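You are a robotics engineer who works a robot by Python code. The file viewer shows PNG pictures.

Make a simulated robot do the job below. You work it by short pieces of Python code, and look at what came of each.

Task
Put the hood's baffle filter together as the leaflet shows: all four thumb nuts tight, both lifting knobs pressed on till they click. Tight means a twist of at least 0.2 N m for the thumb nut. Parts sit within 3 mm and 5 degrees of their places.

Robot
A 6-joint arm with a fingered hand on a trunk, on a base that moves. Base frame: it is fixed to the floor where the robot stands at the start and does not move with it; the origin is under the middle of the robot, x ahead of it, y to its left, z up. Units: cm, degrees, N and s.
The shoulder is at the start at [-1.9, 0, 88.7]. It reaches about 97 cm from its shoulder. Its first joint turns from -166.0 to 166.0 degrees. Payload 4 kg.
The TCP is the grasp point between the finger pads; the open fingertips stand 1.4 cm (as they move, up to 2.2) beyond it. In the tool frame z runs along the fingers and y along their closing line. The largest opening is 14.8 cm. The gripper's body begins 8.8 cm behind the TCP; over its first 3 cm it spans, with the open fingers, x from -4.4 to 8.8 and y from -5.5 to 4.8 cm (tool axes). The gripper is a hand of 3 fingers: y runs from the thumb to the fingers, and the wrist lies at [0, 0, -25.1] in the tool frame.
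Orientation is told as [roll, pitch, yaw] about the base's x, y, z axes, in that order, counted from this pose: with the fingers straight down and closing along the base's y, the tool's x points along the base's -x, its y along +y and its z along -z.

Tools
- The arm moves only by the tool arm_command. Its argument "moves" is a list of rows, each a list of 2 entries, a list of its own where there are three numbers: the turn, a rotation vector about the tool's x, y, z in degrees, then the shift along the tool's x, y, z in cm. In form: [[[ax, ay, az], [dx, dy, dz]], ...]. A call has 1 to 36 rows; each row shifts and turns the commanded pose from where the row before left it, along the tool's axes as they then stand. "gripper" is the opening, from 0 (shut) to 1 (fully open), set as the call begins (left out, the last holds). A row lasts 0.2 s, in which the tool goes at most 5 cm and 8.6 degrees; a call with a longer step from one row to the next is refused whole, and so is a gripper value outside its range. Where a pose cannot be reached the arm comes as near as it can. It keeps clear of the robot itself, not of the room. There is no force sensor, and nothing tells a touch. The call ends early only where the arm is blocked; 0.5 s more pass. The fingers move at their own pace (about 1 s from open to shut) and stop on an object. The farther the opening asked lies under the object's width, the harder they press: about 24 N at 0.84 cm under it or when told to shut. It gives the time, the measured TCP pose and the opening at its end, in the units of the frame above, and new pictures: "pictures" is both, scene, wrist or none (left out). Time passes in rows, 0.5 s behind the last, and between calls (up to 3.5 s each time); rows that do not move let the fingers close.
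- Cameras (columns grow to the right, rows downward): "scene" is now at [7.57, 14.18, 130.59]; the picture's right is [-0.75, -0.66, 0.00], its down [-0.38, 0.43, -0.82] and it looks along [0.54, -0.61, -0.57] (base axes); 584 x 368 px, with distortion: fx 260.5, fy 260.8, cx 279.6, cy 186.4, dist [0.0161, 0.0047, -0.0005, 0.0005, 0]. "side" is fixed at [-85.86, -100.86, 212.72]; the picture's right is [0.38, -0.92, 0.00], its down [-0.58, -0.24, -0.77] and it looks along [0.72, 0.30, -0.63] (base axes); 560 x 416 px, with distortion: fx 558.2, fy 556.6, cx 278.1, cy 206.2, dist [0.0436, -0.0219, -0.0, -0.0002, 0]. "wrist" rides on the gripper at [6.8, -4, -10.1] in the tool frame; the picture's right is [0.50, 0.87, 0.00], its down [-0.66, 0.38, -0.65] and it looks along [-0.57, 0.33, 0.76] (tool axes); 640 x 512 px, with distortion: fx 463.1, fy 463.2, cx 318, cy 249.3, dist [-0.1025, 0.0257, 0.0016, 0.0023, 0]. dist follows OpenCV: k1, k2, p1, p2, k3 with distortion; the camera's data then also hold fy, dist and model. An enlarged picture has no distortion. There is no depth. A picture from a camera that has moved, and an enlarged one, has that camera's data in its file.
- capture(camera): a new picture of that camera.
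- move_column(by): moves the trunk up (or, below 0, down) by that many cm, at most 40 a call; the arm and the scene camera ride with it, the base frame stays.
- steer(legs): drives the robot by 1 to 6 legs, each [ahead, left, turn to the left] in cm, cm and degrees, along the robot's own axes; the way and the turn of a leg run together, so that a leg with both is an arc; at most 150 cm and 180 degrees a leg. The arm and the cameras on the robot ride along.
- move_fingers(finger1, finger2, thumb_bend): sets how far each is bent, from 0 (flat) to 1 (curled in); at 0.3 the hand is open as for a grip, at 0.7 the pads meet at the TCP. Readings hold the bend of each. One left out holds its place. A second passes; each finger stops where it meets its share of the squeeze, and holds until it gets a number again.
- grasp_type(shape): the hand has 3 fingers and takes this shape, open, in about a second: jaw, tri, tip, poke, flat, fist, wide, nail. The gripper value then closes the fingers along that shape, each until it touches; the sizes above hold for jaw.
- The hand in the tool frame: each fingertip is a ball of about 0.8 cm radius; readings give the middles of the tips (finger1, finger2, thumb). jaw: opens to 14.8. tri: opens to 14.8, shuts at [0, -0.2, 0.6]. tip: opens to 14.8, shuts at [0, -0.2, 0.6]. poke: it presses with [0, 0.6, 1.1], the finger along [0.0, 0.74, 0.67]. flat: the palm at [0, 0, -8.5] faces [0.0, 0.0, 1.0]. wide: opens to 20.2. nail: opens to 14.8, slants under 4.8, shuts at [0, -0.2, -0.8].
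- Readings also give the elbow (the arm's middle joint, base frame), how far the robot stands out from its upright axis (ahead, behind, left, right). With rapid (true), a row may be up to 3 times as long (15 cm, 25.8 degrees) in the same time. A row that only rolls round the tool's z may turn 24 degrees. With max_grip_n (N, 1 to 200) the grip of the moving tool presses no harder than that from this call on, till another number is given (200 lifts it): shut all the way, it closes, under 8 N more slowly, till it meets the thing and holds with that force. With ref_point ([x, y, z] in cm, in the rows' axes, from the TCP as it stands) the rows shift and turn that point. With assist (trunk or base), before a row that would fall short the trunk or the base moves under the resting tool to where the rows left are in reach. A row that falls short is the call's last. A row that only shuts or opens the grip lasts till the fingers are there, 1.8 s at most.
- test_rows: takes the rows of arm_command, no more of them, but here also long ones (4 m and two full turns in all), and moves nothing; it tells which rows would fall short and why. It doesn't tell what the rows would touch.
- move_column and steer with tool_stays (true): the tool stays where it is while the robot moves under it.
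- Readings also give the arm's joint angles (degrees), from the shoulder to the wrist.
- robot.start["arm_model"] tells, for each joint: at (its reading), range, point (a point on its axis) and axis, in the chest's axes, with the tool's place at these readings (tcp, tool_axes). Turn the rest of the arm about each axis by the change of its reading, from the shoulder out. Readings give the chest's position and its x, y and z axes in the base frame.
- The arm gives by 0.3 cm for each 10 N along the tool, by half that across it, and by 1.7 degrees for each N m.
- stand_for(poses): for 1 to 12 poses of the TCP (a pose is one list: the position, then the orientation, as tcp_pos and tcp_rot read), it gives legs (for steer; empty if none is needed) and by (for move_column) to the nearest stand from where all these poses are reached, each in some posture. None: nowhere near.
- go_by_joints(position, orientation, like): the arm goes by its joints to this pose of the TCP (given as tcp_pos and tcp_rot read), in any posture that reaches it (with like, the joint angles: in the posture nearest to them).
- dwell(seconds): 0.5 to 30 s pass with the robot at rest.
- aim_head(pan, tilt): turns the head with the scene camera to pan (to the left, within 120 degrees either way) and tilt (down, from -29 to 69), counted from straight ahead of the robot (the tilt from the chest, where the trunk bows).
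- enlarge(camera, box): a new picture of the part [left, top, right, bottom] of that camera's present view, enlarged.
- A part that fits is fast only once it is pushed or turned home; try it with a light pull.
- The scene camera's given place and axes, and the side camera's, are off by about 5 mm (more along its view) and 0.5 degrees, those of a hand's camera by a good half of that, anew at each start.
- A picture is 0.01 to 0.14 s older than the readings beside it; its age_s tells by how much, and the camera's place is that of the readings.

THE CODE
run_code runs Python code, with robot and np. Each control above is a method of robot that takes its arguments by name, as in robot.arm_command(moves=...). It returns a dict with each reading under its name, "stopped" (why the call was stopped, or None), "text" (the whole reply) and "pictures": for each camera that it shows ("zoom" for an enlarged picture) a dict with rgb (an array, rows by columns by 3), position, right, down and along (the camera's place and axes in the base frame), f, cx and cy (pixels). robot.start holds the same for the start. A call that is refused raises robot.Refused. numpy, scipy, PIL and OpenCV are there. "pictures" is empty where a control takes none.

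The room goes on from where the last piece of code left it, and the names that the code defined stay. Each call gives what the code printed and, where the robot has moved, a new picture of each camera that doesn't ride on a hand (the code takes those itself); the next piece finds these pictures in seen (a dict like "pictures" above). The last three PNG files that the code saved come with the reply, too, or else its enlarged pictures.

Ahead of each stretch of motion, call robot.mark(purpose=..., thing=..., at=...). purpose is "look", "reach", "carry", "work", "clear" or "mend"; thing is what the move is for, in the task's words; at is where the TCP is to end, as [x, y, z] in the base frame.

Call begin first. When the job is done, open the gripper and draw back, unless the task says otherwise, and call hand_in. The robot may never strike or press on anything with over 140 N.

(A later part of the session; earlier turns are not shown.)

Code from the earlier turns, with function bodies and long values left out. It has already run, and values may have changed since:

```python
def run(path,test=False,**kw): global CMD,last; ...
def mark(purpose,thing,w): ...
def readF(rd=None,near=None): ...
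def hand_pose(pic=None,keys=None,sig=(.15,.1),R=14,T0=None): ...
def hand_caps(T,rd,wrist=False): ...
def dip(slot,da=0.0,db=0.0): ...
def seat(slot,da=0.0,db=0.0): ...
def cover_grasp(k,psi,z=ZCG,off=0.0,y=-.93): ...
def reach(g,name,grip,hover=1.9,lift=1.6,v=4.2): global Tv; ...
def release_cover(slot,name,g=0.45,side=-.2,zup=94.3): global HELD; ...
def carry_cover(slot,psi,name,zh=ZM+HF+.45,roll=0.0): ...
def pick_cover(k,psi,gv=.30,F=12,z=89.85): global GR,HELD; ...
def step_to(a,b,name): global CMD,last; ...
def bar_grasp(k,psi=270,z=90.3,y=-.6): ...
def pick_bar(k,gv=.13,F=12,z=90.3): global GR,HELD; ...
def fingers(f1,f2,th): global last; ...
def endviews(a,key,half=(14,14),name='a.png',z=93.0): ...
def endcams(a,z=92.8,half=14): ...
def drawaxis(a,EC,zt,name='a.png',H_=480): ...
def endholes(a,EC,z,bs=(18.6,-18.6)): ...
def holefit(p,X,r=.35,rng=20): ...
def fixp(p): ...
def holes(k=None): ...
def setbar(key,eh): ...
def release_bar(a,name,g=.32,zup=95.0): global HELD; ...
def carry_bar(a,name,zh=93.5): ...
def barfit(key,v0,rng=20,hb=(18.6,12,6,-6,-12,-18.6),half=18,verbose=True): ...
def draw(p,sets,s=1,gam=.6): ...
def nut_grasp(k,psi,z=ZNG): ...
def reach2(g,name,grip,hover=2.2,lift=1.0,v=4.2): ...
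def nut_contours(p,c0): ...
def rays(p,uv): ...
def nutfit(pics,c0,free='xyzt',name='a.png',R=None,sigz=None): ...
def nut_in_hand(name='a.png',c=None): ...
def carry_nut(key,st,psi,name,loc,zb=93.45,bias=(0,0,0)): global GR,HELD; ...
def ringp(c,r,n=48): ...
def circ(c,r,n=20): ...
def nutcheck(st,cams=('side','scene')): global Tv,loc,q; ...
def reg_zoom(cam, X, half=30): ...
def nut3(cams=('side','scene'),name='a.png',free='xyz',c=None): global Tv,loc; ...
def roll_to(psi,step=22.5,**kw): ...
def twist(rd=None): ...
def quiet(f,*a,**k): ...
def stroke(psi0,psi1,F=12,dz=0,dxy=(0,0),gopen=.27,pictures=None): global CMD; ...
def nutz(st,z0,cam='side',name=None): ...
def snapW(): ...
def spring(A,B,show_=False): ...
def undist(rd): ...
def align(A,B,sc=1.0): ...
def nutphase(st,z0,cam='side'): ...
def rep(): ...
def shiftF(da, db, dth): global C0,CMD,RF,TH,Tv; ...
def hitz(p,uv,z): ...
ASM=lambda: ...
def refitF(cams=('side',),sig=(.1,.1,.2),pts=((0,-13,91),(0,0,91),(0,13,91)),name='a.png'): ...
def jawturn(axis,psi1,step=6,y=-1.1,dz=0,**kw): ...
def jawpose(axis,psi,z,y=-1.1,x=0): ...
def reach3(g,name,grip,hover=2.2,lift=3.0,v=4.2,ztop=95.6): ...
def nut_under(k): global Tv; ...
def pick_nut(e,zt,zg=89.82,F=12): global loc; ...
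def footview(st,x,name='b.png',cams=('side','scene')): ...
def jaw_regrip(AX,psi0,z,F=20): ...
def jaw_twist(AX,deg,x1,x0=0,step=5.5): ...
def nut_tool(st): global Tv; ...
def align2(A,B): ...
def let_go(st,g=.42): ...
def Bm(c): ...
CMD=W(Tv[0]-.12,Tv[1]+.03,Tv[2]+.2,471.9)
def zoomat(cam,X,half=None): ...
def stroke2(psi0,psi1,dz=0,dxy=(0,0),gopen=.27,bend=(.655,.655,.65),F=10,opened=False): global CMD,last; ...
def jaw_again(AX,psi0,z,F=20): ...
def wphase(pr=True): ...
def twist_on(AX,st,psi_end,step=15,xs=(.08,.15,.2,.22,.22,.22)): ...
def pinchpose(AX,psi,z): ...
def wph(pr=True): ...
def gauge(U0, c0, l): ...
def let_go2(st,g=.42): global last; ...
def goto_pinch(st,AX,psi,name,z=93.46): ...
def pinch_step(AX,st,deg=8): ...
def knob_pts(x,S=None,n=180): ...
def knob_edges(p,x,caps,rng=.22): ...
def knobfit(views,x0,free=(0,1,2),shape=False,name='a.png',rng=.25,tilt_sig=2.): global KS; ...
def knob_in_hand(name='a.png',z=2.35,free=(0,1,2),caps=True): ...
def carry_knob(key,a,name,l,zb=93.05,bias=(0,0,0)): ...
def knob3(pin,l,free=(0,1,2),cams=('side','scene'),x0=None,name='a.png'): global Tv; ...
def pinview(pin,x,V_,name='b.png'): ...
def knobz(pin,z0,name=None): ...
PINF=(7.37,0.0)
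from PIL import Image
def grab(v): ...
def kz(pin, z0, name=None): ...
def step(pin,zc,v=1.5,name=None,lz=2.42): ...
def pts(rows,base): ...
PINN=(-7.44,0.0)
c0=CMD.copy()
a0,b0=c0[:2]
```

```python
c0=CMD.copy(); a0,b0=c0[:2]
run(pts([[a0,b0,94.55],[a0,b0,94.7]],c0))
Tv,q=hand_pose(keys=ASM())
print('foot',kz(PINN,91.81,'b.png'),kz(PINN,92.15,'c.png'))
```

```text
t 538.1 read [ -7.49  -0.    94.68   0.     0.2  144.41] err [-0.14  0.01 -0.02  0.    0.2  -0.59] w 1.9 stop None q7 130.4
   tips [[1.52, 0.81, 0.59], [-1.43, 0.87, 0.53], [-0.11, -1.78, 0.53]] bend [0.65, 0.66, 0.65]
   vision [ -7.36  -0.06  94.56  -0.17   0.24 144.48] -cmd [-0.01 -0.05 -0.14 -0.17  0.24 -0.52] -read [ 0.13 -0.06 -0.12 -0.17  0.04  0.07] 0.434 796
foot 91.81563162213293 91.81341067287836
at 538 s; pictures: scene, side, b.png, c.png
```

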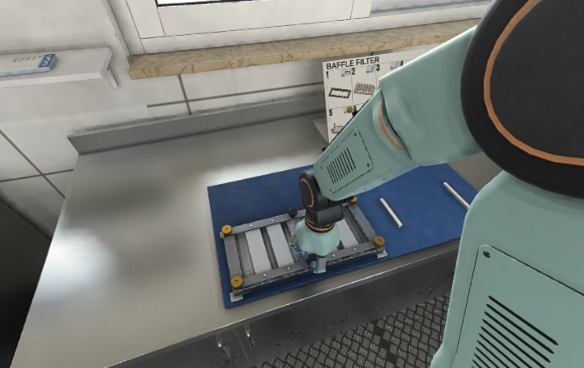

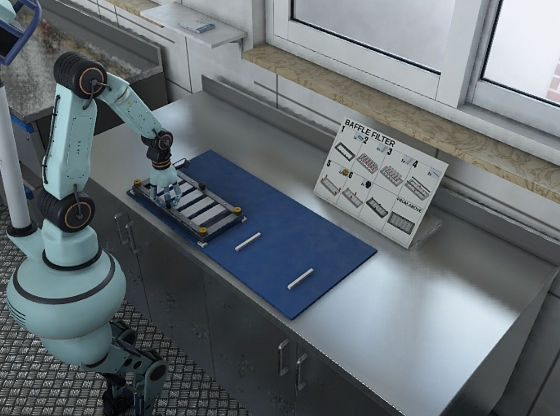

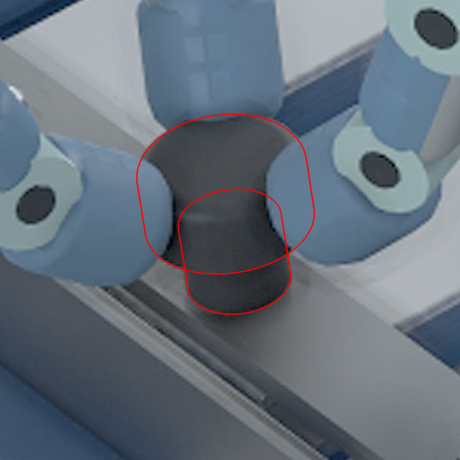

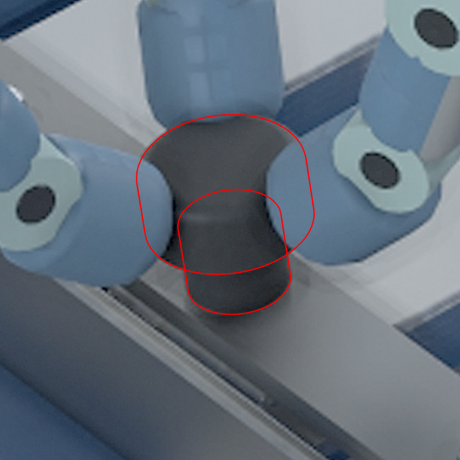

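```python
c0=CMD.copy(); a0,b0=c0[:2]
p=pts([[a0,b0,94.7],[a0,b0,95.0],[a0,b0,96.2],[a0-0.1,b0,98.4],[a0-0.4,b0,101.4],[a0-0.9,b0,104.6],[a0-1.5,b0,107.3],[a0-1.9,b0,109.0],[a0-2.0,b0,109.6]],c0)
t=run(p,test=True); print(t['text'] if isinstance(t,dict) else t)
mark('clear','lifting knob',p[-1])
run(p,gripper=1.0,max_grip_n=200)
print('near',kz(PINN,91.81,'a.png'),'far',kz(PINF,91.78,'b.png'))
r=robot.capture(camera='wrist'); Image.fromarray(r['pictures']['wrist']['rgb']).save('w.png')
```

```text
9 rows: every row is in reach
fingertips at the last pose, as now bent (base frame): [[34.7, -9.4, 108.9], [33.1, -6.9, 109.0], [36.1, -6.7, 108.9]]
None
t 541.7 read [ -9.53  -0.02 109.89   0.     0.3  144.41] err [-0.18 -0.01  0.29  0.    0.3  -0.59] w 14.78 stop None q7 130.5
   tips [[7.17, 4.07, 0.56], [-7.07, 4.12, 0.65], [-0.03, -8.18, 0.63]] bend [0.3, 0.3, 0.3]
near 91.8210706762834 far 91.78158380624618
at 542 s; pictures: scene, side, a.png, b.png, w.png
```

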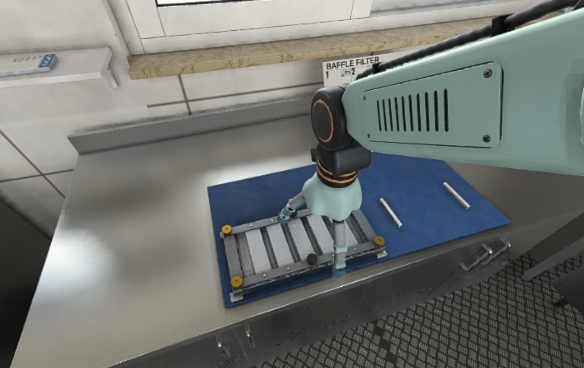

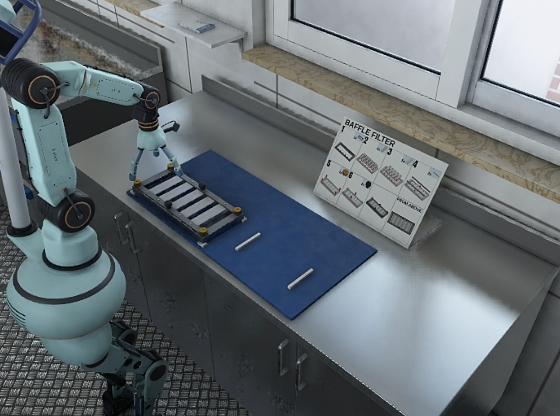

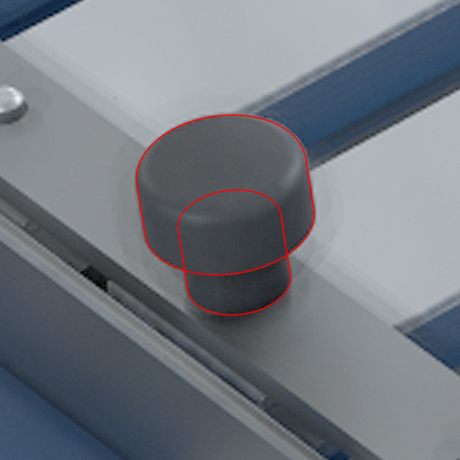

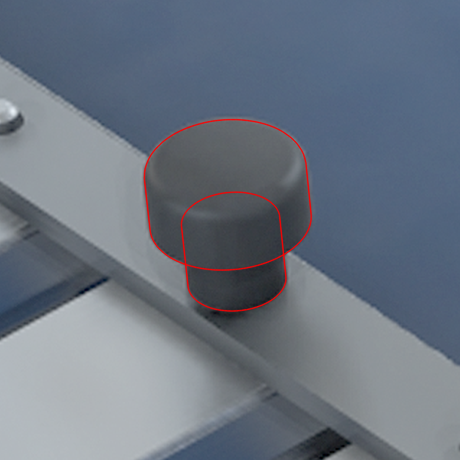

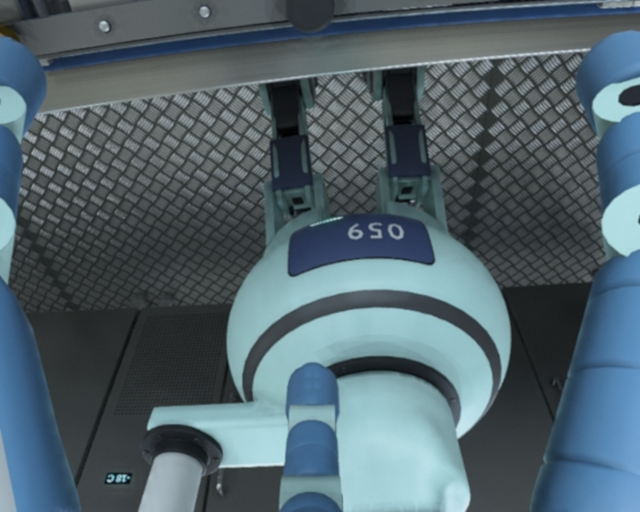

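```python
for k in ['snr','sfr','snl','sfl']:
    try:
        z=nutz(k,93.15); print(k,round(z,2),nutphase(k,z))
    except Exception as e: print(k,'err',e)
r=robot.enlarge(camera='side',box=[120,155,255,255]); Image.fromarray(r['pictures']['zoom']['rgb']).resize((1120,830)).save('a.png')
r=robot.enlarge(camera='scene',box=[205,175,405,315]); Image.fromarray(r['pictures']['zoom']['rgb']).resize((1120,784)).save('b.png')
r=robot.enlarge(camera='side',box=[310,110,455,255]); Image.fromarray(r['pictures']['zoom']['rgb']).resize((900,900)).save('c.png')
```

```text
nut top on the stud axis [ -7.475 -18.548  93.138] phase 4.8
   flute phase 2.1 depth 0.0234 229
snr 93.14 2.0539938699780618
   nut top on the stud axis [  7.354 -18.6    93.136] phase 5.4
   flute phase 6.3 depth 0.023 236
sfr 93.14 6.304008860110082
   nut top on the stud axis [-7.429 18.625 93.202] phase 0.5
   flute phase 19.6 depth 0.0231 104
snl 93.2 19.572922117523078
   nut top on the stud axis [ 7.398 18.6   93.177] phase 10.6
   flute phase 8.5 depth 0.0254 61
sfl 93.18 8.508063006590229
at 542 s; pictures: a.png, b.png, c.png
```

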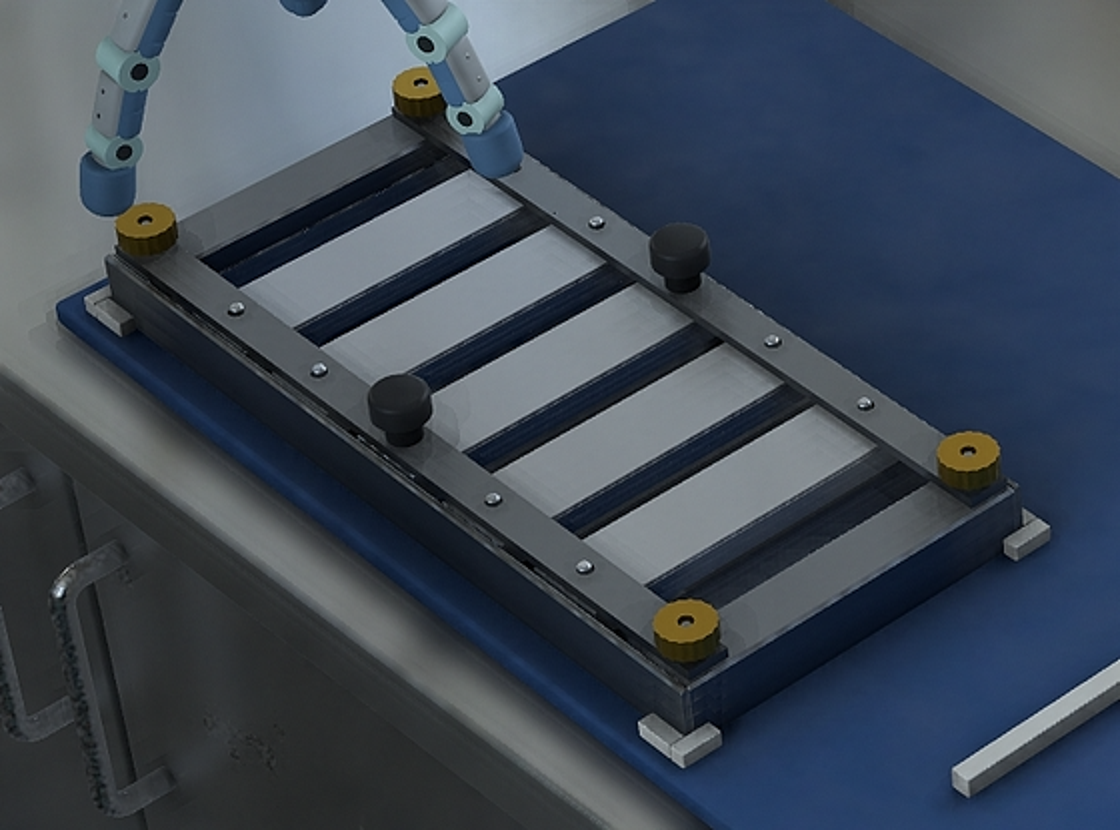

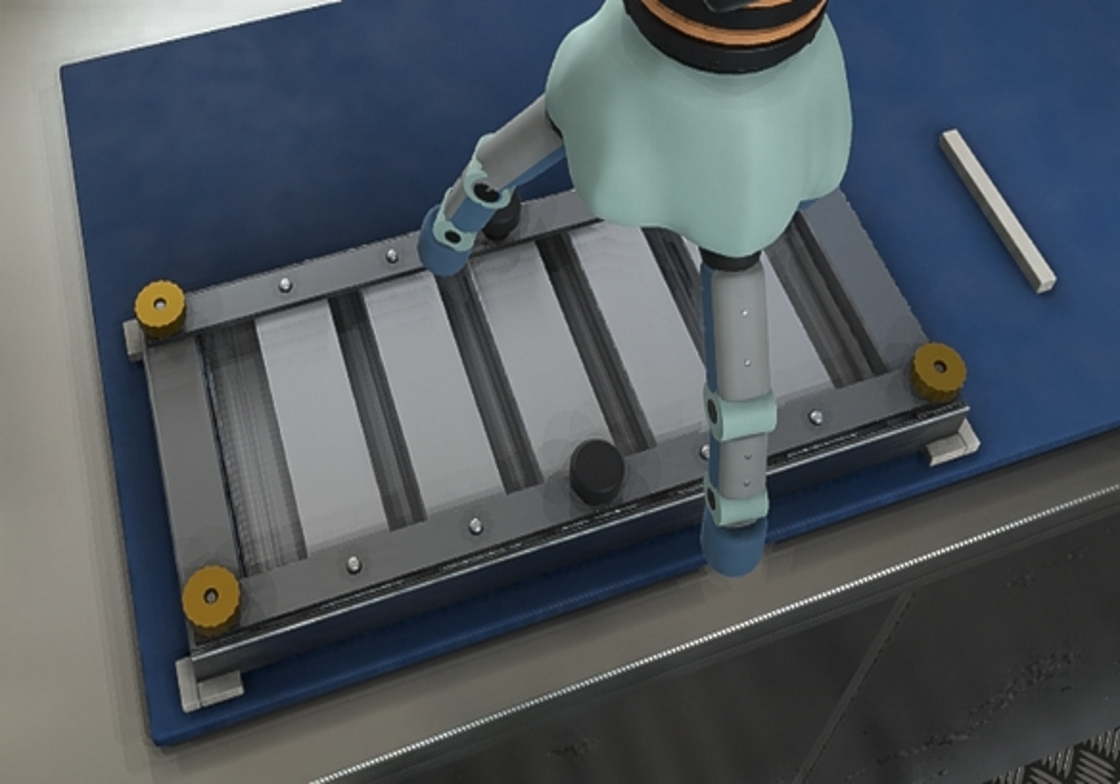

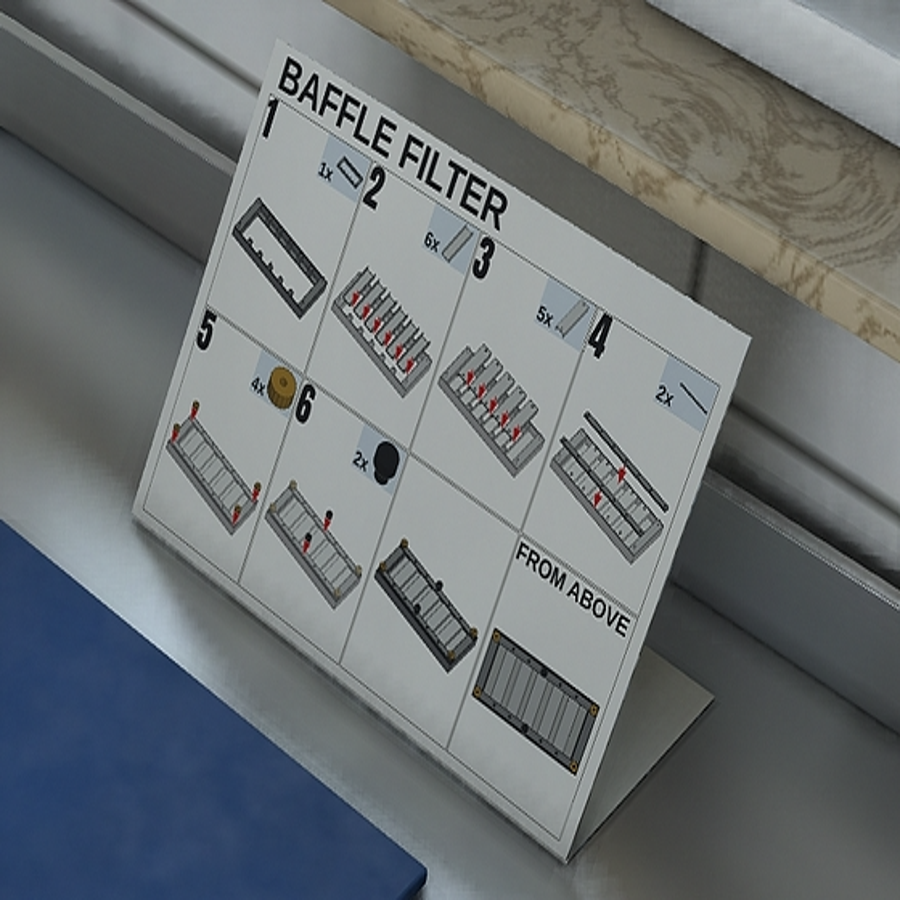

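Request:
hand_in()

```text
Handed in.
```

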